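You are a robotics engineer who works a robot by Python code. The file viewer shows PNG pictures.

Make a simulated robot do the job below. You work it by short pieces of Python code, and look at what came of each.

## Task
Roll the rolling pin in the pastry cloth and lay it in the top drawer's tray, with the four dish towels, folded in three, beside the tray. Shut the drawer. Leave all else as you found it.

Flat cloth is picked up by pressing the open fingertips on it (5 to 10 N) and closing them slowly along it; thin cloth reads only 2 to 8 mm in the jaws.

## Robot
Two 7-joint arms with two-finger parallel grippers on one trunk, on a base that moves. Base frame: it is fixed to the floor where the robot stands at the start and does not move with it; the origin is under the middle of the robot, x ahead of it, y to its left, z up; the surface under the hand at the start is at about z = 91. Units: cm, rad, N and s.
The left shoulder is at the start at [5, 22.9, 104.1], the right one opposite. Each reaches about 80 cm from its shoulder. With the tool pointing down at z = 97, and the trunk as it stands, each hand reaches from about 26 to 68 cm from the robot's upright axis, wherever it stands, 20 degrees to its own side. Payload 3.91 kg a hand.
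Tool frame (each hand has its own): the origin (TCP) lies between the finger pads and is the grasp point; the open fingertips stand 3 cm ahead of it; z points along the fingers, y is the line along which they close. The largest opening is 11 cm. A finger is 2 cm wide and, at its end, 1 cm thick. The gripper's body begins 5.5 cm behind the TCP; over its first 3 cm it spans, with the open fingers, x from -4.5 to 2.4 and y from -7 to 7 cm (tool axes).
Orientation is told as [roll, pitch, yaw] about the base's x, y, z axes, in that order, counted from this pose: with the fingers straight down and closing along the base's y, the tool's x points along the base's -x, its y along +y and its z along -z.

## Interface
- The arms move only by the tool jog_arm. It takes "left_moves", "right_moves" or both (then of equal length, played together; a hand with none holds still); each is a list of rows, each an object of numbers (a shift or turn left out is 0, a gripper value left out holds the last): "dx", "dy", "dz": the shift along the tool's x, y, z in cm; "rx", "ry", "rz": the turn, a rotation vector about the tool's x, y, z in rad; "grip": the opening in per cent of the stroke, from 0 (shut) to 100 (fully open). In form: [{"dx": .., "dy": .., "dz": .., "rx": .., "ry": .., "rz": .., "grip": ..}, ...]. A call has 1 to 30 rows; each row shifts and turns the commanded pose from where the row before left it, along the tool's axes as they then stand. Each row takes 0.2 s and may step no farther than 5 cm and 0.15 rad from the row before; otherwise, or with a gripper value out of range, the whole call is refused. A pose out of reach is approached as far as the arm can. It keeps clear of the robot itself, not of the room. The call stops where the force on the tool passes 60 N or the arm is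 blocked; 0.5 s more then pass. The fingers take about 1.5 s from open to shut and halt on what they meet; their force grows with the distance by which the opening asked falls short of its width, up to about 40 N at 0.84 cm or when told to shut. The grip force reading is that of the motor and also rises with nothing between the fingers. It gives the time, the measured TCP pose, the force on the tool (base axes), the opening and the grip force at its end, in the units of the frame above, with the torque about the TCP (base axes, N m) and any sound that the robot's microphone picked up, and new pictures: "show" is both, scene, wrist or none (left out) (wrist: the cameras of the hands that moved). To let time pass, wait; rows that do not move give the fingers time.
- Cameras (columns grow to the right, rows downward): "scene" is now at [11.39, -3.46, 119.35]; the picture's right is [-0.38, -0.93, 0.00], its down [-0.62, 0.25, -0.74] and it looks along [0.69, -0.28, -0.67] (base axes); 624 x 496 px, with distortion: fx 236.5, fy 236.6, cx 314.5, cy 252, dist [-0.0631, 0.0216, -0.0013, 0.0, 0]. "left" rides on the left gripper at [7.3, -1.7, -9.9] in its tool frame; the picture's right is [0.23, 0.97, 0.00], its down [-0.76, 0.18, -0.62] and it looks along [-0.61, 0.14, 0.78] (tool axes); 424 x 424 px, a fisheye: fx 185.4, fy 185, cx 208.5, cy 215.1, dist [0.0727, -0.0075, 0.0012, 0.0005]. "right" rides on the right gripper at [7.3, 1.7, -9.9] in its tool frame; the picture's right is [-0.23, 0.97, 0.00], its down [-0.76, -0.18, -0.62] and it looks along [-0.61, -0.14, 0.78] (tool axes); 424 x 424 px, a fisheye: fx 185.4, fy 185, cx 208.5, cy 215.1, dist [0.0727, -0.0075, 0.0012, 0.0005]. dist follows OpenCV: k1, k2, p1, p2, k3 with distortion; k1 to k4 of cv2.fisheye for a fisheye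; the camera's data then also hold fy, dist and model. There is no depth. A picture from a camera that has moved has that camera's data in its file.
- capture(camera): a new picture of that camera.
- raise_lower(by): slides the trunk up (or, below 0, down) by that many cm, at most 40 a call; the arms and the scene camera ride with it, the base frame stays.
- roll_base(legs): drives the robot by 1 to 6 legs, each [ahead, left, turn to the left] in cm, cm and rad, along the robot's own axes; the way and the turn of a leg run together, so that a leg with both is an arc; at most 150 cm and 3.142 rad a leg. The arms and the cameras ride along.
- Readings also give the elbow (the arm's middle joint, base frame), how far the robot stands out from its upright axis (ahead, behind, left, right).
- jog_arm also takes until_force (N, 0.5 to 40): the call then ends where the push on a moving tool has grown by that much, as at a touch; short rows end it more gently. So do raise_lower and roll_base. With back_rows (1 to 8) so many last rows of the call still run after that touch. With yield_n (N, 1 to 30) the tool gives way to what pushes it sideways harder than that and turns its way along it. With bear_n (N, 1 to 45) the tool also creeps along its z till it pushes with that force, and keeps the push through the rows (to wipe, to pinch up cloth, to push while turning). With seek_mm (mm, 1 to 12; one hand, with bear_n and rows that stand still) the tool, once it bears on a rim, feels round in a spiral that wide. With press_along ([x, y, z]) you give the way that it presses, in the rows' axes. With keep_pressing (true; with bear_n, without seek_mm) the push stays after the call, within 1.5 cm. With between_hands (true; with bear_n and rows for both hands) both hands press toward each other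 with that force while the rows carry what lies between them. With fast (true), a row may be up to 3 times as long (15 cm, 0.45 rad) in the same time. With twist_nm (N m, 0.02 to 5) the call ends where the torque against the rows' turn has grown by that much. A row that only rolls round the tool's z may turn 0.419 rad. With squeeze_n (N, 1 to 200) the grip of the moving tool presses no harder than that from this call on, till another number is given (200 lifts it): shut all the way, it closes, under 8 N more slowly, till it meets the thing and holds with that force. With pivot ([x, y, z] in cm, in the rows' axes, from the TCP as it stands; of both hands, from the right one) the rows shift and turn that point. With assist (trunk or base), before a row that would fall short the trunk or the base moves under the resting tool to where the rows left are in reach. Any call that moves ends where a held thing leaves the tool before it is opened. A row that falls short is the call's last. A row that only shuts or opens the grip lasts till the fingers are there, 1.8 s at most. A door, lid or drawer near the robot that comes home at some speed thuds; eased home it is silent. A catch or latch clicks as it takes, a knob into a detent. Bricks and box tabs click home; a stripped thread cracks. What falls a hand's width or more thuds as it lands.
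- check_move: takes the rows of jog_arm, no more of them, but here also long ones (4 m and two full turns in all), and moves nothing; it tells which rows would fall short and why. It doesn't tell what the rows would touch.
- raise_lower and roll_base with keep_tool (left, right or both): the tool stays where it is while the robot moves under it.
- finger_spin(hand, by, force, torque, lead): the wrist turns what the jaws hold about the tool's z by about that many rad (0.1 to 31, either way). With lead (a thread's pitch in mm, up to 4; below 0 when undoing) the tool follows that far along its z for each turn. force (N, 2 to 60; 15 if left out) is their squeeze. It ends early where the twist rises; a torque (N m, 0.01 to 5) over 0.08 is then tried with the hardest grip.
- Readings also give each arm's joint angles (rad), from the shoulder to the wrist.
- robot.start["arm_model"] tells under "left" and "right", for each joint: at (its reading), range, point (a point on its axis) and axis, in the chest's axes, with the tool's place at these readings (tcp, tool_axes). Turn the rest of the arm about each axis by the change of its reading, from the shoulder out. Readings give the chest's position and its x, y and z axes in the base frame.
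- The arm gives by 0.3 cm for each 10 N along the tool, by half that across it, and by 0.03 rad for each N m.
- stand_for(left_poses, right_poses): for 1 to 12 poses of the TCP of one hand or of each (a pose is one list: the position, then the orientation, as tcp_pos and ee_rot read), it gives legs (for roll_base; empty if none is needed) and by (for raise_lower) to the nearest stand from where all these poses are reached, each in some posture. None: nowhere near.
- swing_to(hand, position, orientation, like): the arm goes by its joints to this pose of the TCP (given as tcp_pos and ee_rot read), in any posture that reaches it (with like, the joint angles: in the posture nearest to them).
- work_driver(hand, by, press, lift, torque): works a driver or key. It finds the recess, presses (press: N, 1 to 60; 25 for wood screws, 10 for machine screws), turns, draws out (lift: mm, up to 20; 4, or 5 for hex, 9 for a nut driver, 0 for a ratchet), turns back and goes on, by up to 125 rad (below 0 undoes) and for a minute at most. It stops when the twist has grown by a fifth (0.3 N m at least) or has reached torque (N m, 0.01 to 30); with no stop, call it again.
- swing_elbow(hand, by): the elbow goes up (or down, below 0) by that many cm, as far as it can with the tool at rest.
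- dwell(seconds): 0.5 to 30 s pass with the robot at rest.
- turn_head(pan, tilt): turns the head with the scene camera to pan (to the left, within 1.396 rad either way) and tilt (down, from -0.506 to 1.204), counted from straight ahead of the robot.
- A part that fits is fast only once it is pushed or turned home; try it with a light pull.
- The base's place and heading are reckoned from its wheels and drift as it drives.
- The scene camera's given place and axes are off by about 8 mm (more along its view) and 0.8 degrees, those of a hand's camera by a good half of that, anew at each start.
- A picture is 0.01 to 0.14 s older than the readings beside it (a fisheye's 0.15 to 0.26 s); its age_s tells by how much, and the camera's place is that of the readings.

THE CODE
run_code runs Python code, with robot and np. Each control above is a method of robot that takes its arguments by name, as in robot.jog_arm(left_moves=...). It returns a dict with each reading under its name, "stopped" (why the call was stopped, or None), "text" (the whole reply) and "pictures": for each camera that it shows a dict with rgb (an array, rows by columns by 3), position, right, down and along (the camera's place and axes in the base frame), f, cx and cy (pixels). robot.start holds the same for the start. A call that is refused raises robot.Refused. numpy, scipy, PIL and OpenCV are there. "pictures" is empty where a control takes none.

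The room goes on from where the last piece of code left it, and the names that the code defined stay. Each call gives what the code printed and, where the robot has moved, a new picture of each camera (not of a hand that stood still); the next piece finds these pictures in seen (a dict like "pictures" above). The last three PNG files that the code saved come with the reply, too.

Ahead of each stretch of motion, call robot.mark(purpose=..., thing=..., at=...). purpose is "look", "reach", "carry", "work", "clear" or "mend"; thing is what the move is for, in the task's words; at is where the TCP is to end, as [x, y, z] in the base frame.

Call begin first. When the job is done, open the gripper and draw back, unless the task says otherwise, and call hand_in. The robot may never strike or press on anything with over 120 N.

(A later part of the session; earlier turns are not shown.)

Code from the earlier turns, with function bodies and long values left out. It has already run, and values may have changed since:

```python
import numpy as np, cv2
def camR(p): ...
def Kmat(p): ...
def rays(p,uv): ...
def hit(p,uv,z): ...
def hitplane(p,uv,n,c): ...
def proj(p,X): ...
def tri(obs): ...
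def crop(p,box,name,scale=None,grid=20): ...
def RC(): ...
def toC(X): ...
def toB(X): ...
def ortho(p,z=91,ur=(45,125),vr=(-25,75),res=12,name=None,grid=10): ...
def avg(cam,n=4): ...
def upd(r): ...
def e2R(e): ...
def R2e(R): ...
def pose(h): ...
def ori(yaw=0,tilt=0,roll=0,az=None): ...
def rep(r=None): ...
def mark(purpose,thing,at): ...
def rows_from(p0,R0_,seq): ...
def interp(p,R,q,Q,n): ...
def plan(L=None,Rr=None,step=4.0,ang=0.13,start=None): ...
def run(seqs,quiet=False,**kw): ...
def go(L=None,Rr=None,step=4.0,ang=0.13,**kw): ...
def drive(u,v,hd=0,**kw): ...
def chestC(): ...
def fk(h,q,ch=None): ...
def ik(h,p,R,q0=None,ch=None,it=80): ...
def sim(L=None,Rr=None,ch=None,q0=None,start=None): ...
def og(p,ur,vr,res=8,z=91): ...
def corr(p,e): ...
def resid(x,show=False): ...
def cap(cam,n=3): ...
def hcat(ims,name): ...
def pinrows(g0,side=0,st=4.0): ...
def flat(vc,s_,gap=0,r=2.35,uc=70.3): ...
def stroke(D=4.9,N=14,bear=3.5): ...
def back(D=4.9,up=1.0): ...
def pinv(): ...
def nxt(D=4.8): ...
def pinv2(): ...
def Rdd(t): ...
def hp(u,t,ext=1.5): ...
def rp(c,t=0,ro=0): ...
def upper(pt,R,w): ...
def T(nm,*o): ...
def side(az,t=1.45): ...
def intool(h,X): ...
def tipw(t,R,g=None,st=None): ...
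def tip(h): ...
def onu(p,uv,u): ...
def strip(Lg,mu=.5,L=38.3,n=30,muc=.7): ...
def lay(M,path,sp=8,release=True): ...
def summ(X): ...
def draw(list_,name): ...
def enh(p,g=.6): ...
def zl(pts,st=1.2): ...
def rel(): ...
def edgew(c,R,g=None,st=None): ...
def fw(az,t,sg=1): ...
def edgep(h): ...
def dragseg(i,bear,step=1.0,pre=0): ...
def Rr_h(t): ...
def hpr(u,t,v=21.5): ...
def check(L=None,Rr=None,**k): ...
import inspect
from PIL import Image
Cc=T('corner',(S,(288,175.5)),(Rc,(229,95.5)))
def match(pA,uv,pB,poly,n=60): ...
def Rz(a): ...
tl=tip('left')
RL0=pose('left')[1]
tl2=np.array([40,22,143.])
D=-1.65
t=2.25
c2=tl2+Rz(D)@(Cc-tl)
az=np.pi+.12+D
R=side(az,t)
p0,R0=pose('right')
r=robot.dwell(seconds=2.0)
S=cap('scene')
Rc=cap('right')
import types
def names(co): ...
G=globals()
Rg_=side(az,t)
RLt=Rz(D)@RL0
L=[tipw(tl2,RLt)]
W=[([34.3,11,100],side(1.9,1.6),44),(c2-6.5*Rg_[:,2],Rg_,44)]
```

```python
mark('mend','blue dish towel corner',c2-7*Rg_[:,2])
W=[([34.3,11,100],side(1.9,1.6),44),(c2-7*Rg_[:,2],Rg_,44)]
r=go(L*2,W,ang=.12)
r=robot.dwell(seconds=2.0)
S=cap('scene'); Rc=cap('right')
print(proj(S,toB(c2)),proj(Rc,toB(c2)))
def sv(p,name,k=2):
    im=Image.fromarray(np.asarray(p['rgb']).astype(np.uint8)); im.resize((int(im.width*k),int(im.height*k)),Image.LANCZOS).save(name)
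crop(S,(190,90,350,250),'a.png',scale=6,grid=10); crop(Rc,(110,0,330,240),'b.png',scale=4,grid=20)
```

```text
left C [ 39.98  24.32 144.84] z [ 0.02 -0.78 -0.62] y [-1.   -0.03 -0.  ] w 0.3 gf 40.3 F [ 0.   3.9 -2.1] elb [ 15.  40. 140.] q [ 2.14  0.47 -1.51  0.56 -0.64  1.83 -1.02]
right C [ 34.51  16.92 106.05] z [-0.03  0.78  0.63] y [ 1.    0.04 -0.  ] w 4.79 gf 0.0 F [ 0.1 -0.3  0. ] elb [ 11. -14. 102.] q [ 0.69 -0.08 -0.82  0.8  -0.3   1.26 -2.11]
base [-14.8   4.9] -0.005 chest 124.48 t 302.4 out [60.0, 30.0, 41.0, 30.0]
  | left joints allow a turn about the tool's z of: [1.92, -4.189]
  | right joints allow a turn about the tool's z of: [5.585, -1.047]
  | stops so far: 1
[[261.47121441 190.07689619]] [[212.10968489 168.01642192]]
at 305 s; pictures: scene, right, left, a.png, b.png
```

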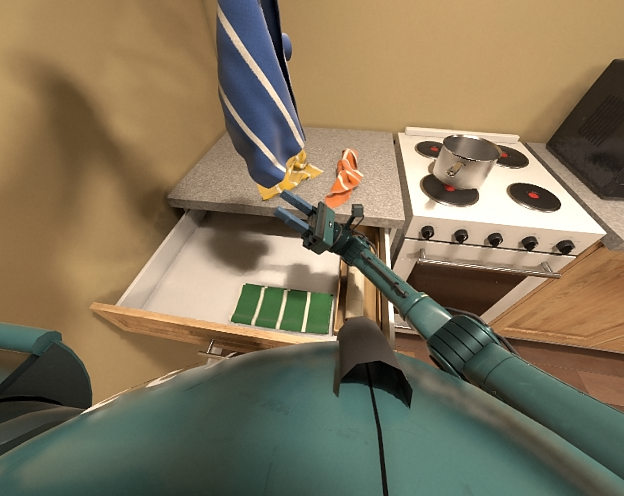

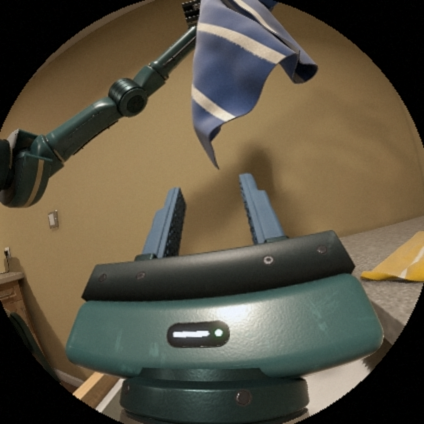

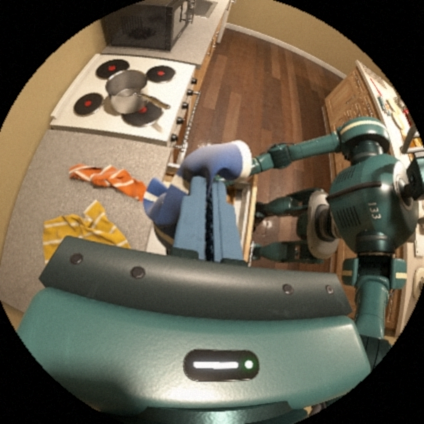

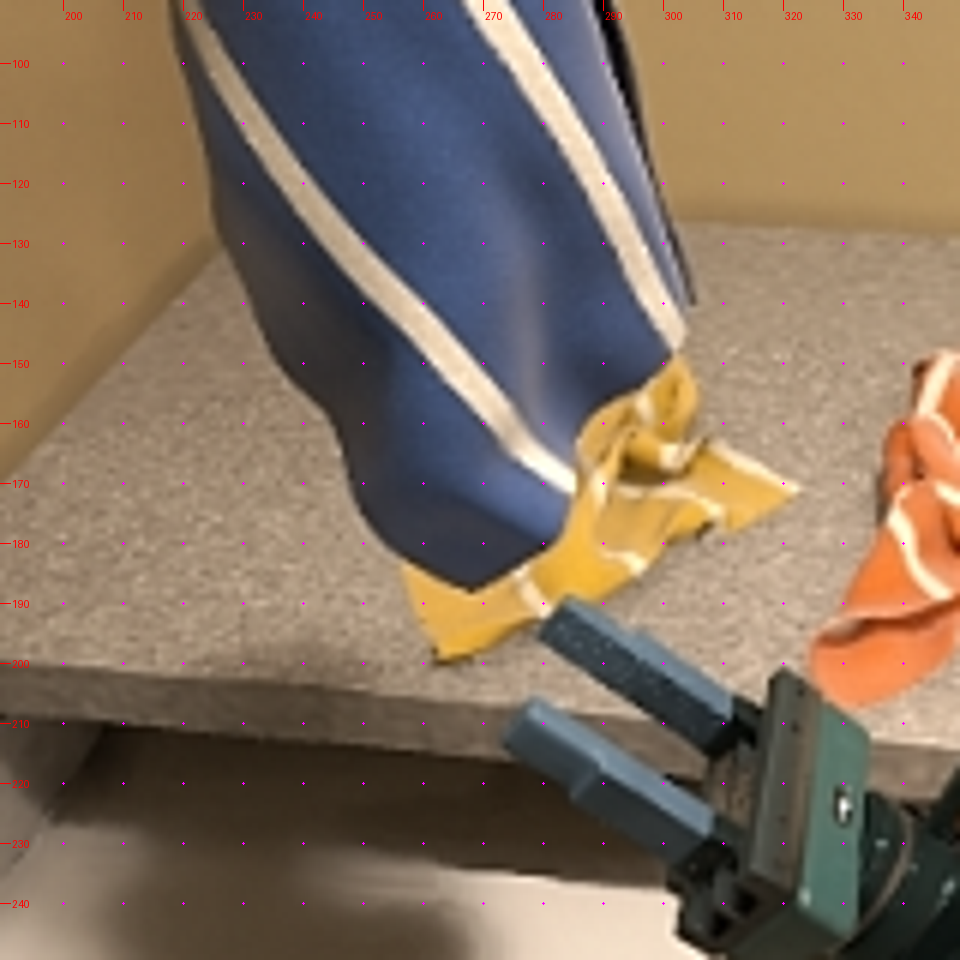

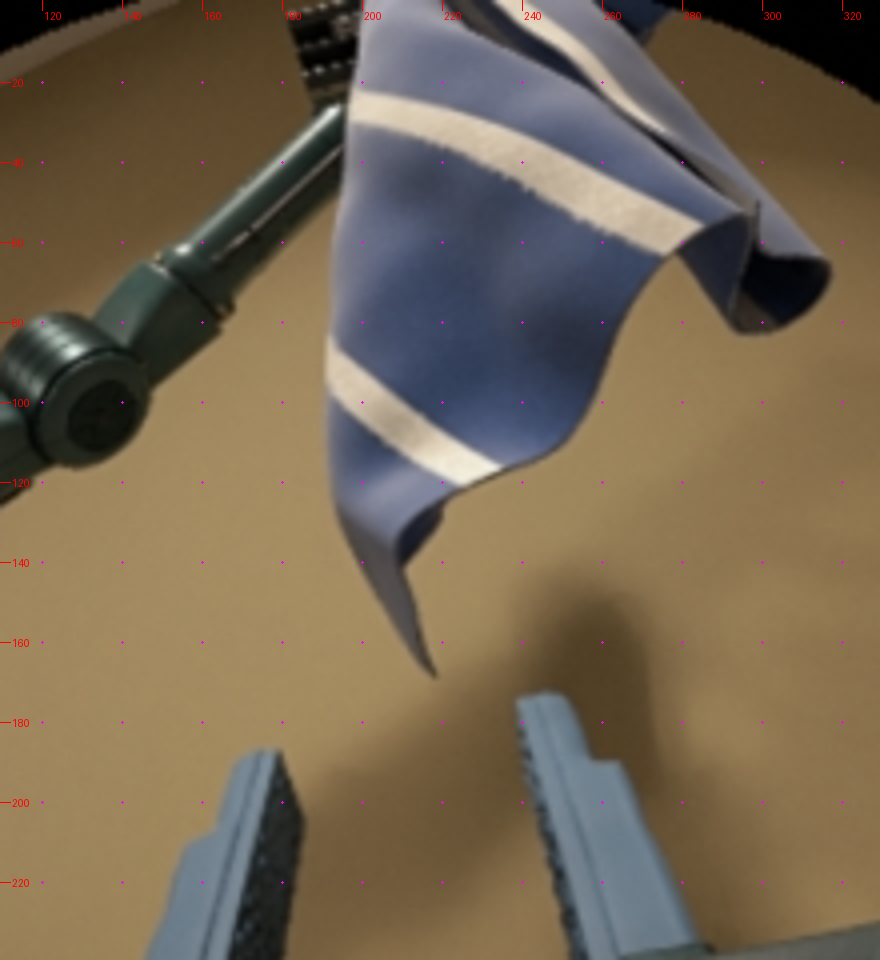

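```python
tipA=tip('left')
Cc=T('corner',(S,(268,188)),(Rc,(218.5,169)))
print(intool('right',Cc))
for nm,poly,pts in [('short',[(218.5,169),(209,141),(213,131),(228,119.5)],[(274,185),(282,180),(285.5,170)]),('long',[(218.5,169),(205,150),(193,124),(191,100)],[(262,186),(256,182.5),(250,176)])]:
    for uv in pts:
        b=match(S,uv,Rc,poly); print(nm,uv,round(b[0],2),b[1].round(1),intool('right',b[1]))
```

```text
corner [ 35.1  21.3 110.1] [0.24 0.24] dist to tip 33.2
[0.4 0.8 6. ]
short (274, 185) 0.0 [ 34.9  19.8 111.4] [2.4 0.5 5.6]
short (282, 180) 0.0 [ 35.4  18.2 112.3] [4.1 0.9 4.9]
short (285.5, 170) 0.6 [ 37.   17.9 113.3] [5.  2.5 5.3]
long (262, 186) 0.0 [ 34.4  22.1 111.3] [0.8 0.1 7.3]
long (256, 182.5) 0.0 [ 34.   23.  112.3] [ 1.  -0.2  8.7]
long (250, 176) 0.02 [ 33.5  23.7 114. ] [ 1.9 -0.7 10.3]
at 305 s; pictures: none, as the robot has not moved
```

```python
pr_,Rr_=pose('right')
tg=pr_+Rr_@np.array([1.6,.5,5.3])
mark('reach','blue dish towel corner',tg)
r=go(None,[(pr_+Rr_@np.array([1.5,.5,2.5]),Rr_,40,1.5),(tg,Rr_,30,1.0),(tg,Rr_,0)])
S=cap('scene'); Rc=cap('right')
crop(S,(190,90,350,250),'a.png',scale=6,grid=10); crop(Rc,(110,40,330,280),'b.png',scale=4,grid=20)
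```

```text
left C [ 39.97  24.35 144.84] z [ 0.02 -0.78 -0.62] y [-1.   -0.03 -0.  ] w 0.3 gf 39.9 F [ 0.   3.8 -2. ] elb [ 15.  40. 140.] q [ 2.14  0.47 -1.51  0.56 -0.64  1.83 -1.02]
right C [ 34.93  20.11 110.59] z [-0.03  0.78  0.63] y [1.   0.04 0.  ] w 0.19 gf 40.4 F [ 0.3 -0.2  0.3] elb [ 12. -13. 103.] q [ 0.74 -0.12 -0.82  0.87 -0.31  1.14 -2.07]
base [-14.8   4.9] -0.005 chest 124.48 t 306.8 out [60.0, 30.0, 41.0, 30.0]
  | right joints allow a turn about the tool's z of: [5.585, -1.047]
  | stops so far: 1
at 307 s; pictures: scene, right, a.png, b.png
```

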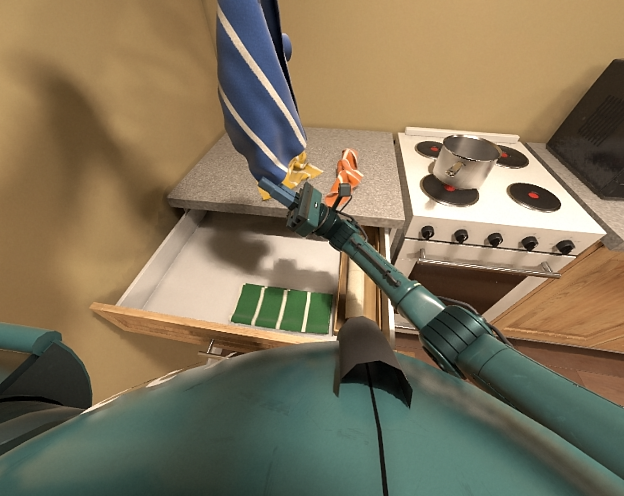

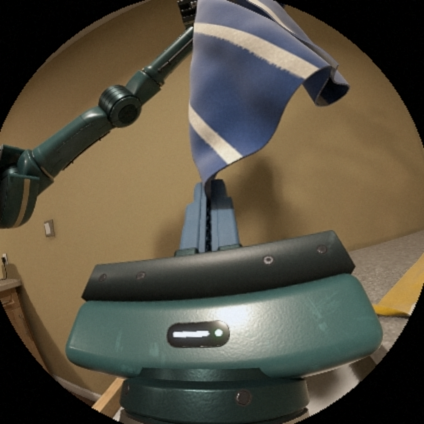

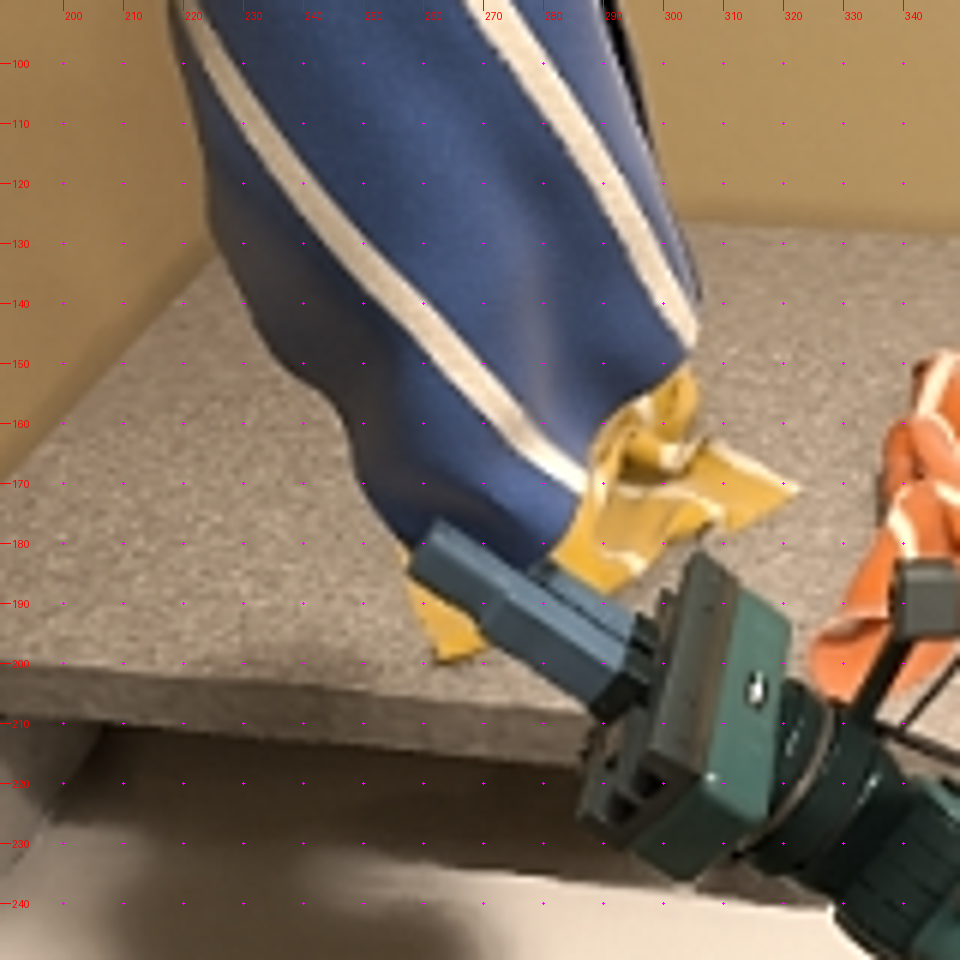

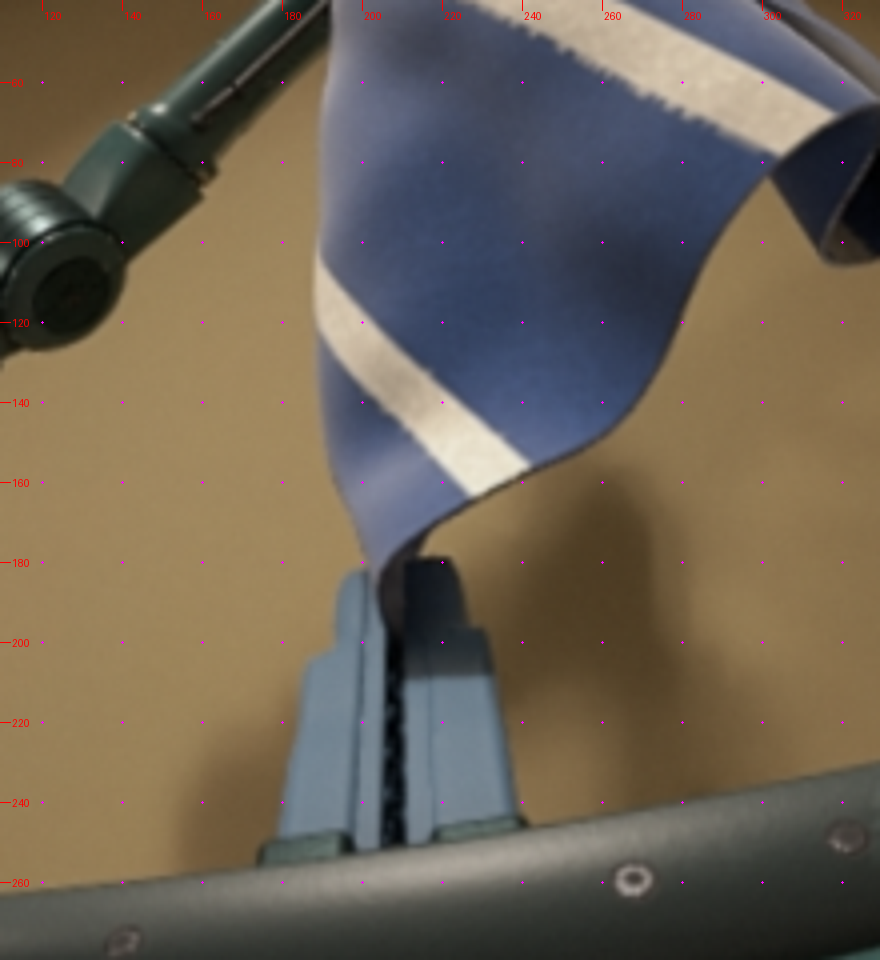

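```python
Lw=[tipw([40,29,134],fw(-1.45,.9)),tipw([38,32,124],fw(-1.3,.9))]
Rw=[tipw([36,15,121],ori(-np.pi/2,tilt=1.1,az=1.35)),tipw([40,12,129],ori(-np.pi/2,tilt=.5,az=.5))]
sim(Lw,Rw); check(Lw,Rw)
sim(Lw+[([29,31,105],fw(-.8,1.5),44)],None)
```

```text
l [ 40.  31. 136.] err 0.0 0.00 q [ 2.01  0.82 -1.53  0.97 -0.67  1.64 -1.03] elb [ 11.  49. 134.] wr [ 38.  46. 148.] maxv 49
l [ 37.  34. 126.] err 0.0 0.00 q [ 1.88  1.12 -1.58  1.39 -0.73  1.35 -0.99] elb [  5.  55. 129.] wr [ 33.  49. 138.] maxv 55
r [ 35.  12. 122.] err 0.0 0.00 q [ 1.93  0.47 -1.84  1.66 -0.74  0.41 -0.81] elb [ 17. -30. 134.] wr [ 32.  -4. 131.] maxv -21
r [ 39.  11. 132.] err 0.0 0.00 q [ 2.43 -0.01 -2.11  1.17 -0.81  1.1  -0.61] elb [ 11. -16. 147.] wr [ 31.   7. 148.] maxv -16
every row is in reach
l [ 40.  31. 136.] err 0.0 0.00 q [ 2.01  0.82 -1.53  0.97 -0.67  1.64 -1.03] elb [ 11.  49. 134.] wr [ 38.  46. 148.] maxv 49
l [ 37.  34. 126.] err 0.0 0.00 q [ 1.88  1.12 -1.58  1.39 -0.73  1.35 -0.99] elb [  5.  55. 129.] wr [ 33.  49. 138.] maxv 55
l [ 29.  31. 105.] err 0.0 0.00 q [ 1.1   1.49 -1.73  2.04  0.9   0.48 -2.87] elb [ -6.  59. 122.] wr [ 16.  45. 106.] maxv 59
at 307 s; pictures: scene
```

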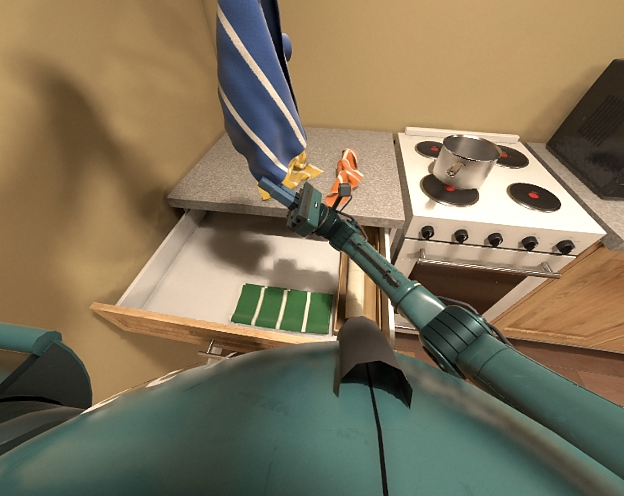

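```python
Lw=[tipw([40,28,134],fw(-1.35,.9)),tipw([40,30,124],fw(-1.05,.9)),tipw([40,30,124],fw(-1.05,.9),44),tipw([37,33,124],fw(-.9,1.0),44)]
Rw=[tipw([36,15,121],ori(-np.pi/2,tilt=1.1,az=1.35)),tipw([40,12,129],ori(-np.pi/2,tilt=.5,az=.5))]
Rw+= [Rw[-1]]*2
mark('carry','blue dish towel',Rw[-1][0])
r=go(Lw,Rw,ang=.12)
r=robot.dwell(seconds=2.5)
S=cap('scene'); Lc=cap('left'); Rc=cap('right')
sv(S,'s.png'); sv(Lc,'l.png',2.5)
```

```text
left C [ 35.41  34.92 125.73] z [ 0.52 -0.66 -0.54] y [-0.78 -0.62  0.  ] w 4.83 gf 0.0 F [0.5 5.  0.5] elb [ -1.  58. 128.] q [ 1.96  1.36 -1.65  1.77 -0.94  0.96 -0.56]
right C [ 38.65  11.27 131.61] z [ 0.42  0.23 -0.88] y [ 0.91 -0.05  0.42] w 0.19 gf 40.4 F [ 0.5 -0.6  0. ] elb [ 11. -16. 148.] q [ 2.44 -0.02 -2.14  1.17 -0.78  1.09 -0.62]
base [-14.8   4.9] -0.005 chest 124.53 t 312.8 out [56.0, 30.0, 59.0, 30.0]
  | left joints allow a turn about the tool's z of: [2.443, -3.665]
  | right joints allow a turn about the tool's z of: [3.84, -2.443]
  | stops so far: 1
at 318 s; pictures: scene, right, left, s.png, l.png
```

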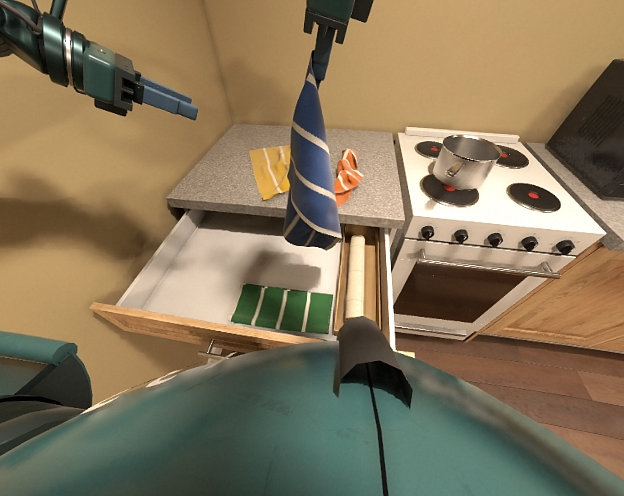

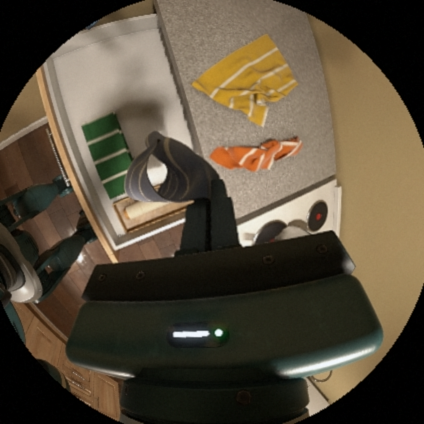

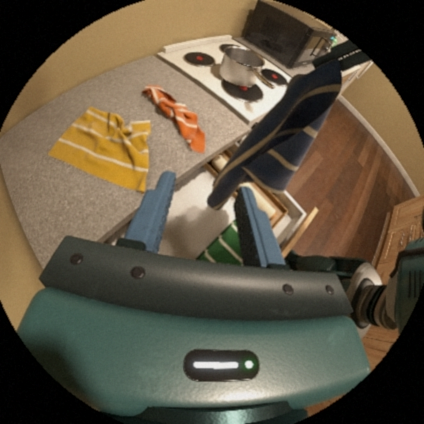

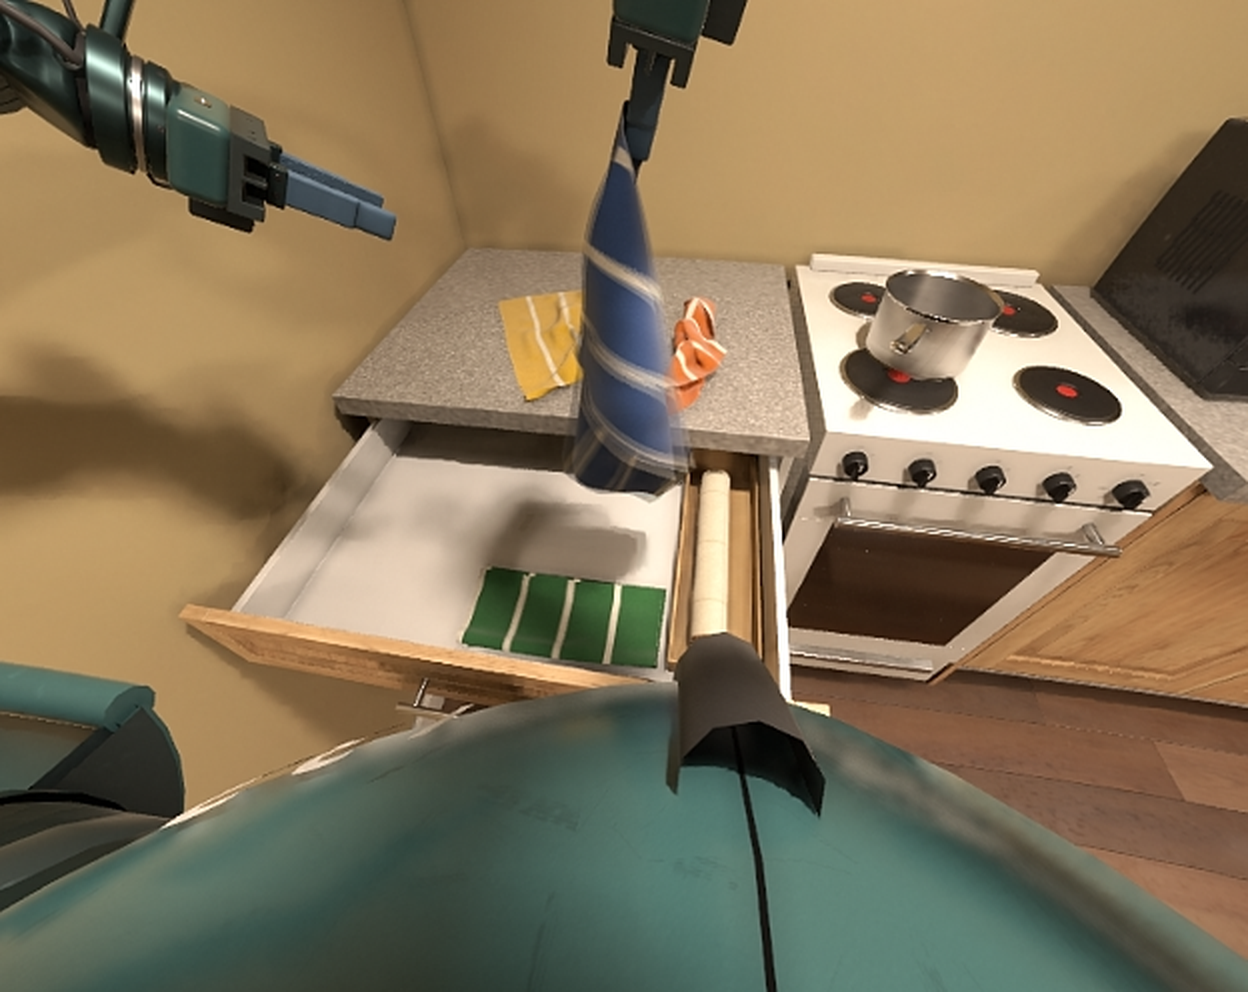

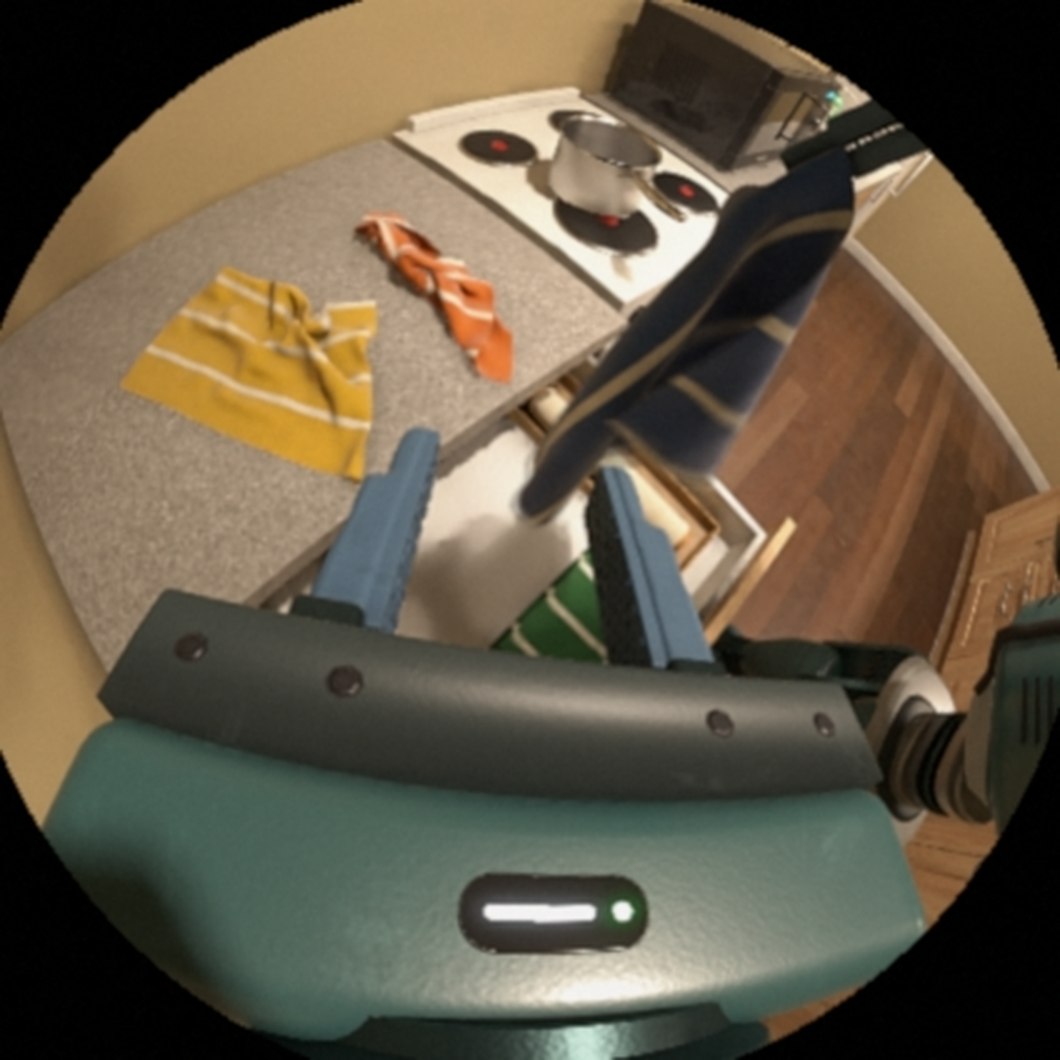

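```python
r=robot.dwell(seconds=2.0)
S=cap('scene',2); Lc=cap('left',2); Rc=cap('right',2)
crop(S,(250,40,380,270),'a.png',scale=4.5,grid=20); crop(dict(Lc,rgb=enh(Lc['rgb']) if False else Lc['rgb']),(180,40,380,240),'b.png',scale=5,grid=20); crop(Rc,(100,110,250,230),'c.png',scale=7,grid=10)
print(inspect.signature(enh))
```

```text
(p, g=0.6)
at 322 s; pictures: scene, a.png, b.png, c.png
```

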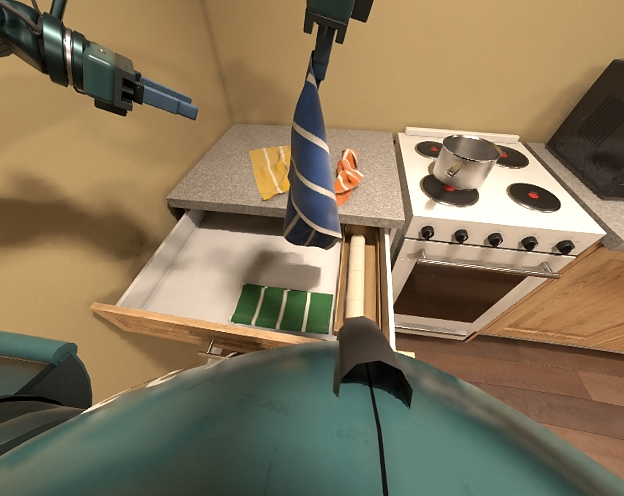

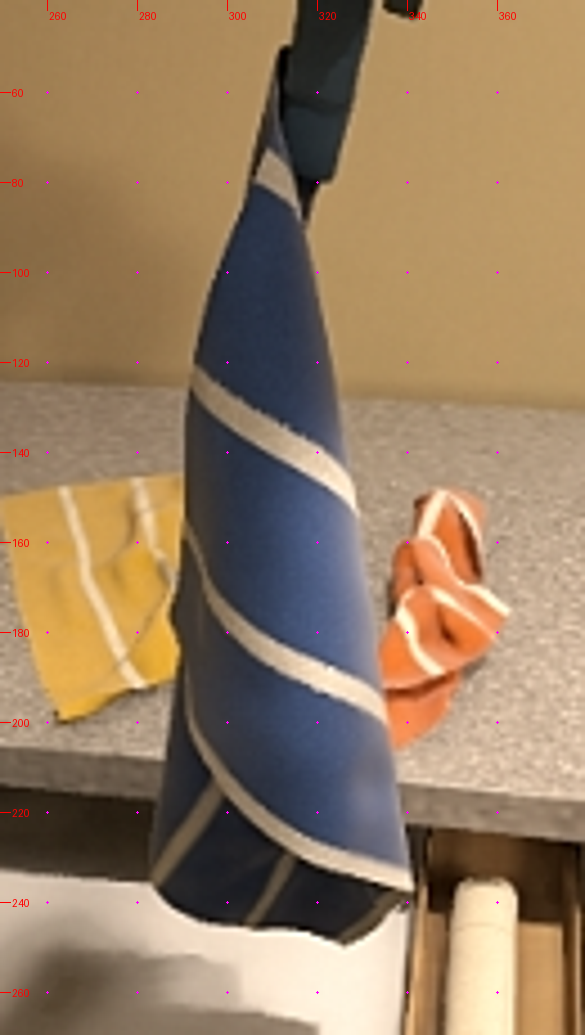

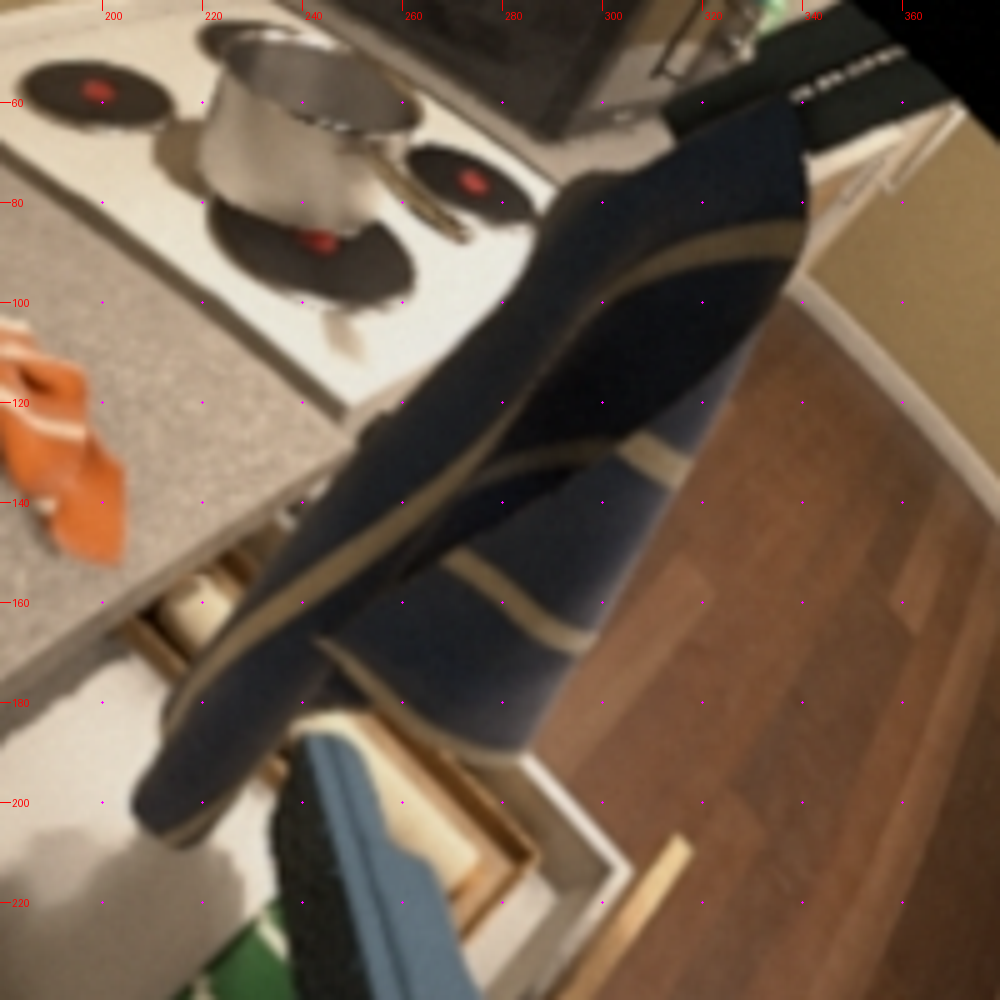

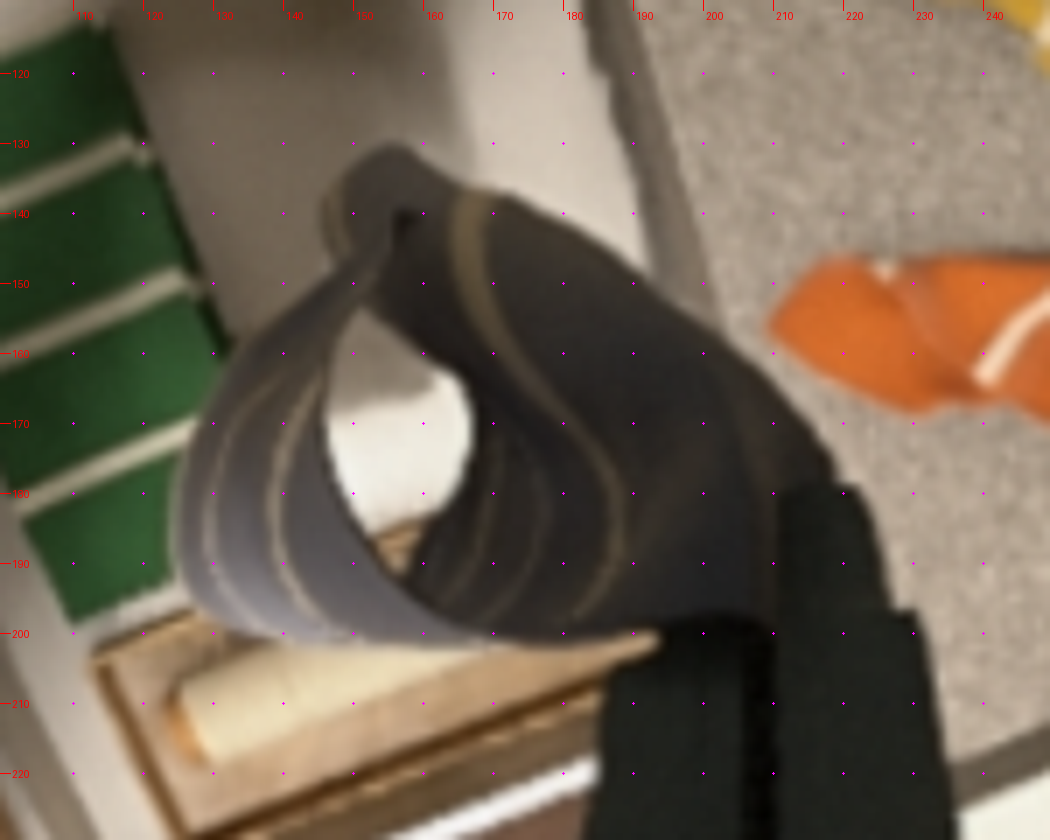

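```python
tipA=tip('right'); print(tipA)
S=cap('scene',3); Lc=cap('left',3); Rc=cap('right',3)
crop(enh(S,.6),(270,110,350,255),'a.png',scale=7,grid=10); crop(enh(Lc,.5),(200,110,320,215),'b.png',scale=9,grid=10); crop(enh(Rc,.5),(115,120,215,210),'c.png',scale=10,grid=10)
eS=[(289,170),(290,190),(293,205),(300,216),(315,229),(340,240)]
for uv in [(243,167),(252,177),(262,186),(272,192),(282,192)]:
    b=match(Lc,uv,S,eS); print('long',uv,round(b[0],2),b[1].round(1),b[2].round(1),round(np.linalg.norm(b[1]-tipA),1),proj(Rc,toB(b[1])).round(0))
```

```text
[ 39.9035347   11.95561366 128.97096552]
long (243, 167) 0.02 [ 38.9  17.7 109.5] [289.6 182.9] 20.3 [[156. 142.]]
long (252, 177) 0.0 [37.8  6.8 95.2] [336.6 238.5] 34.2 [[161. 188.]]
long (262, 186) 0.0 [ 34.   15.9 107.1] [294.4 207.2] 23.0 [[134. 162.]]
long (272, 192) 0.43 [ 31.8  14.5 106.6] [300. 216.] 23.9 [[125. 173.]]
long (282, 192) 0.07 [ 30.4  14.  108.1] [300. 216.] 23.1 [[119. 179.]]
at 322 s; pictures: a.png, b.png, c.png
```

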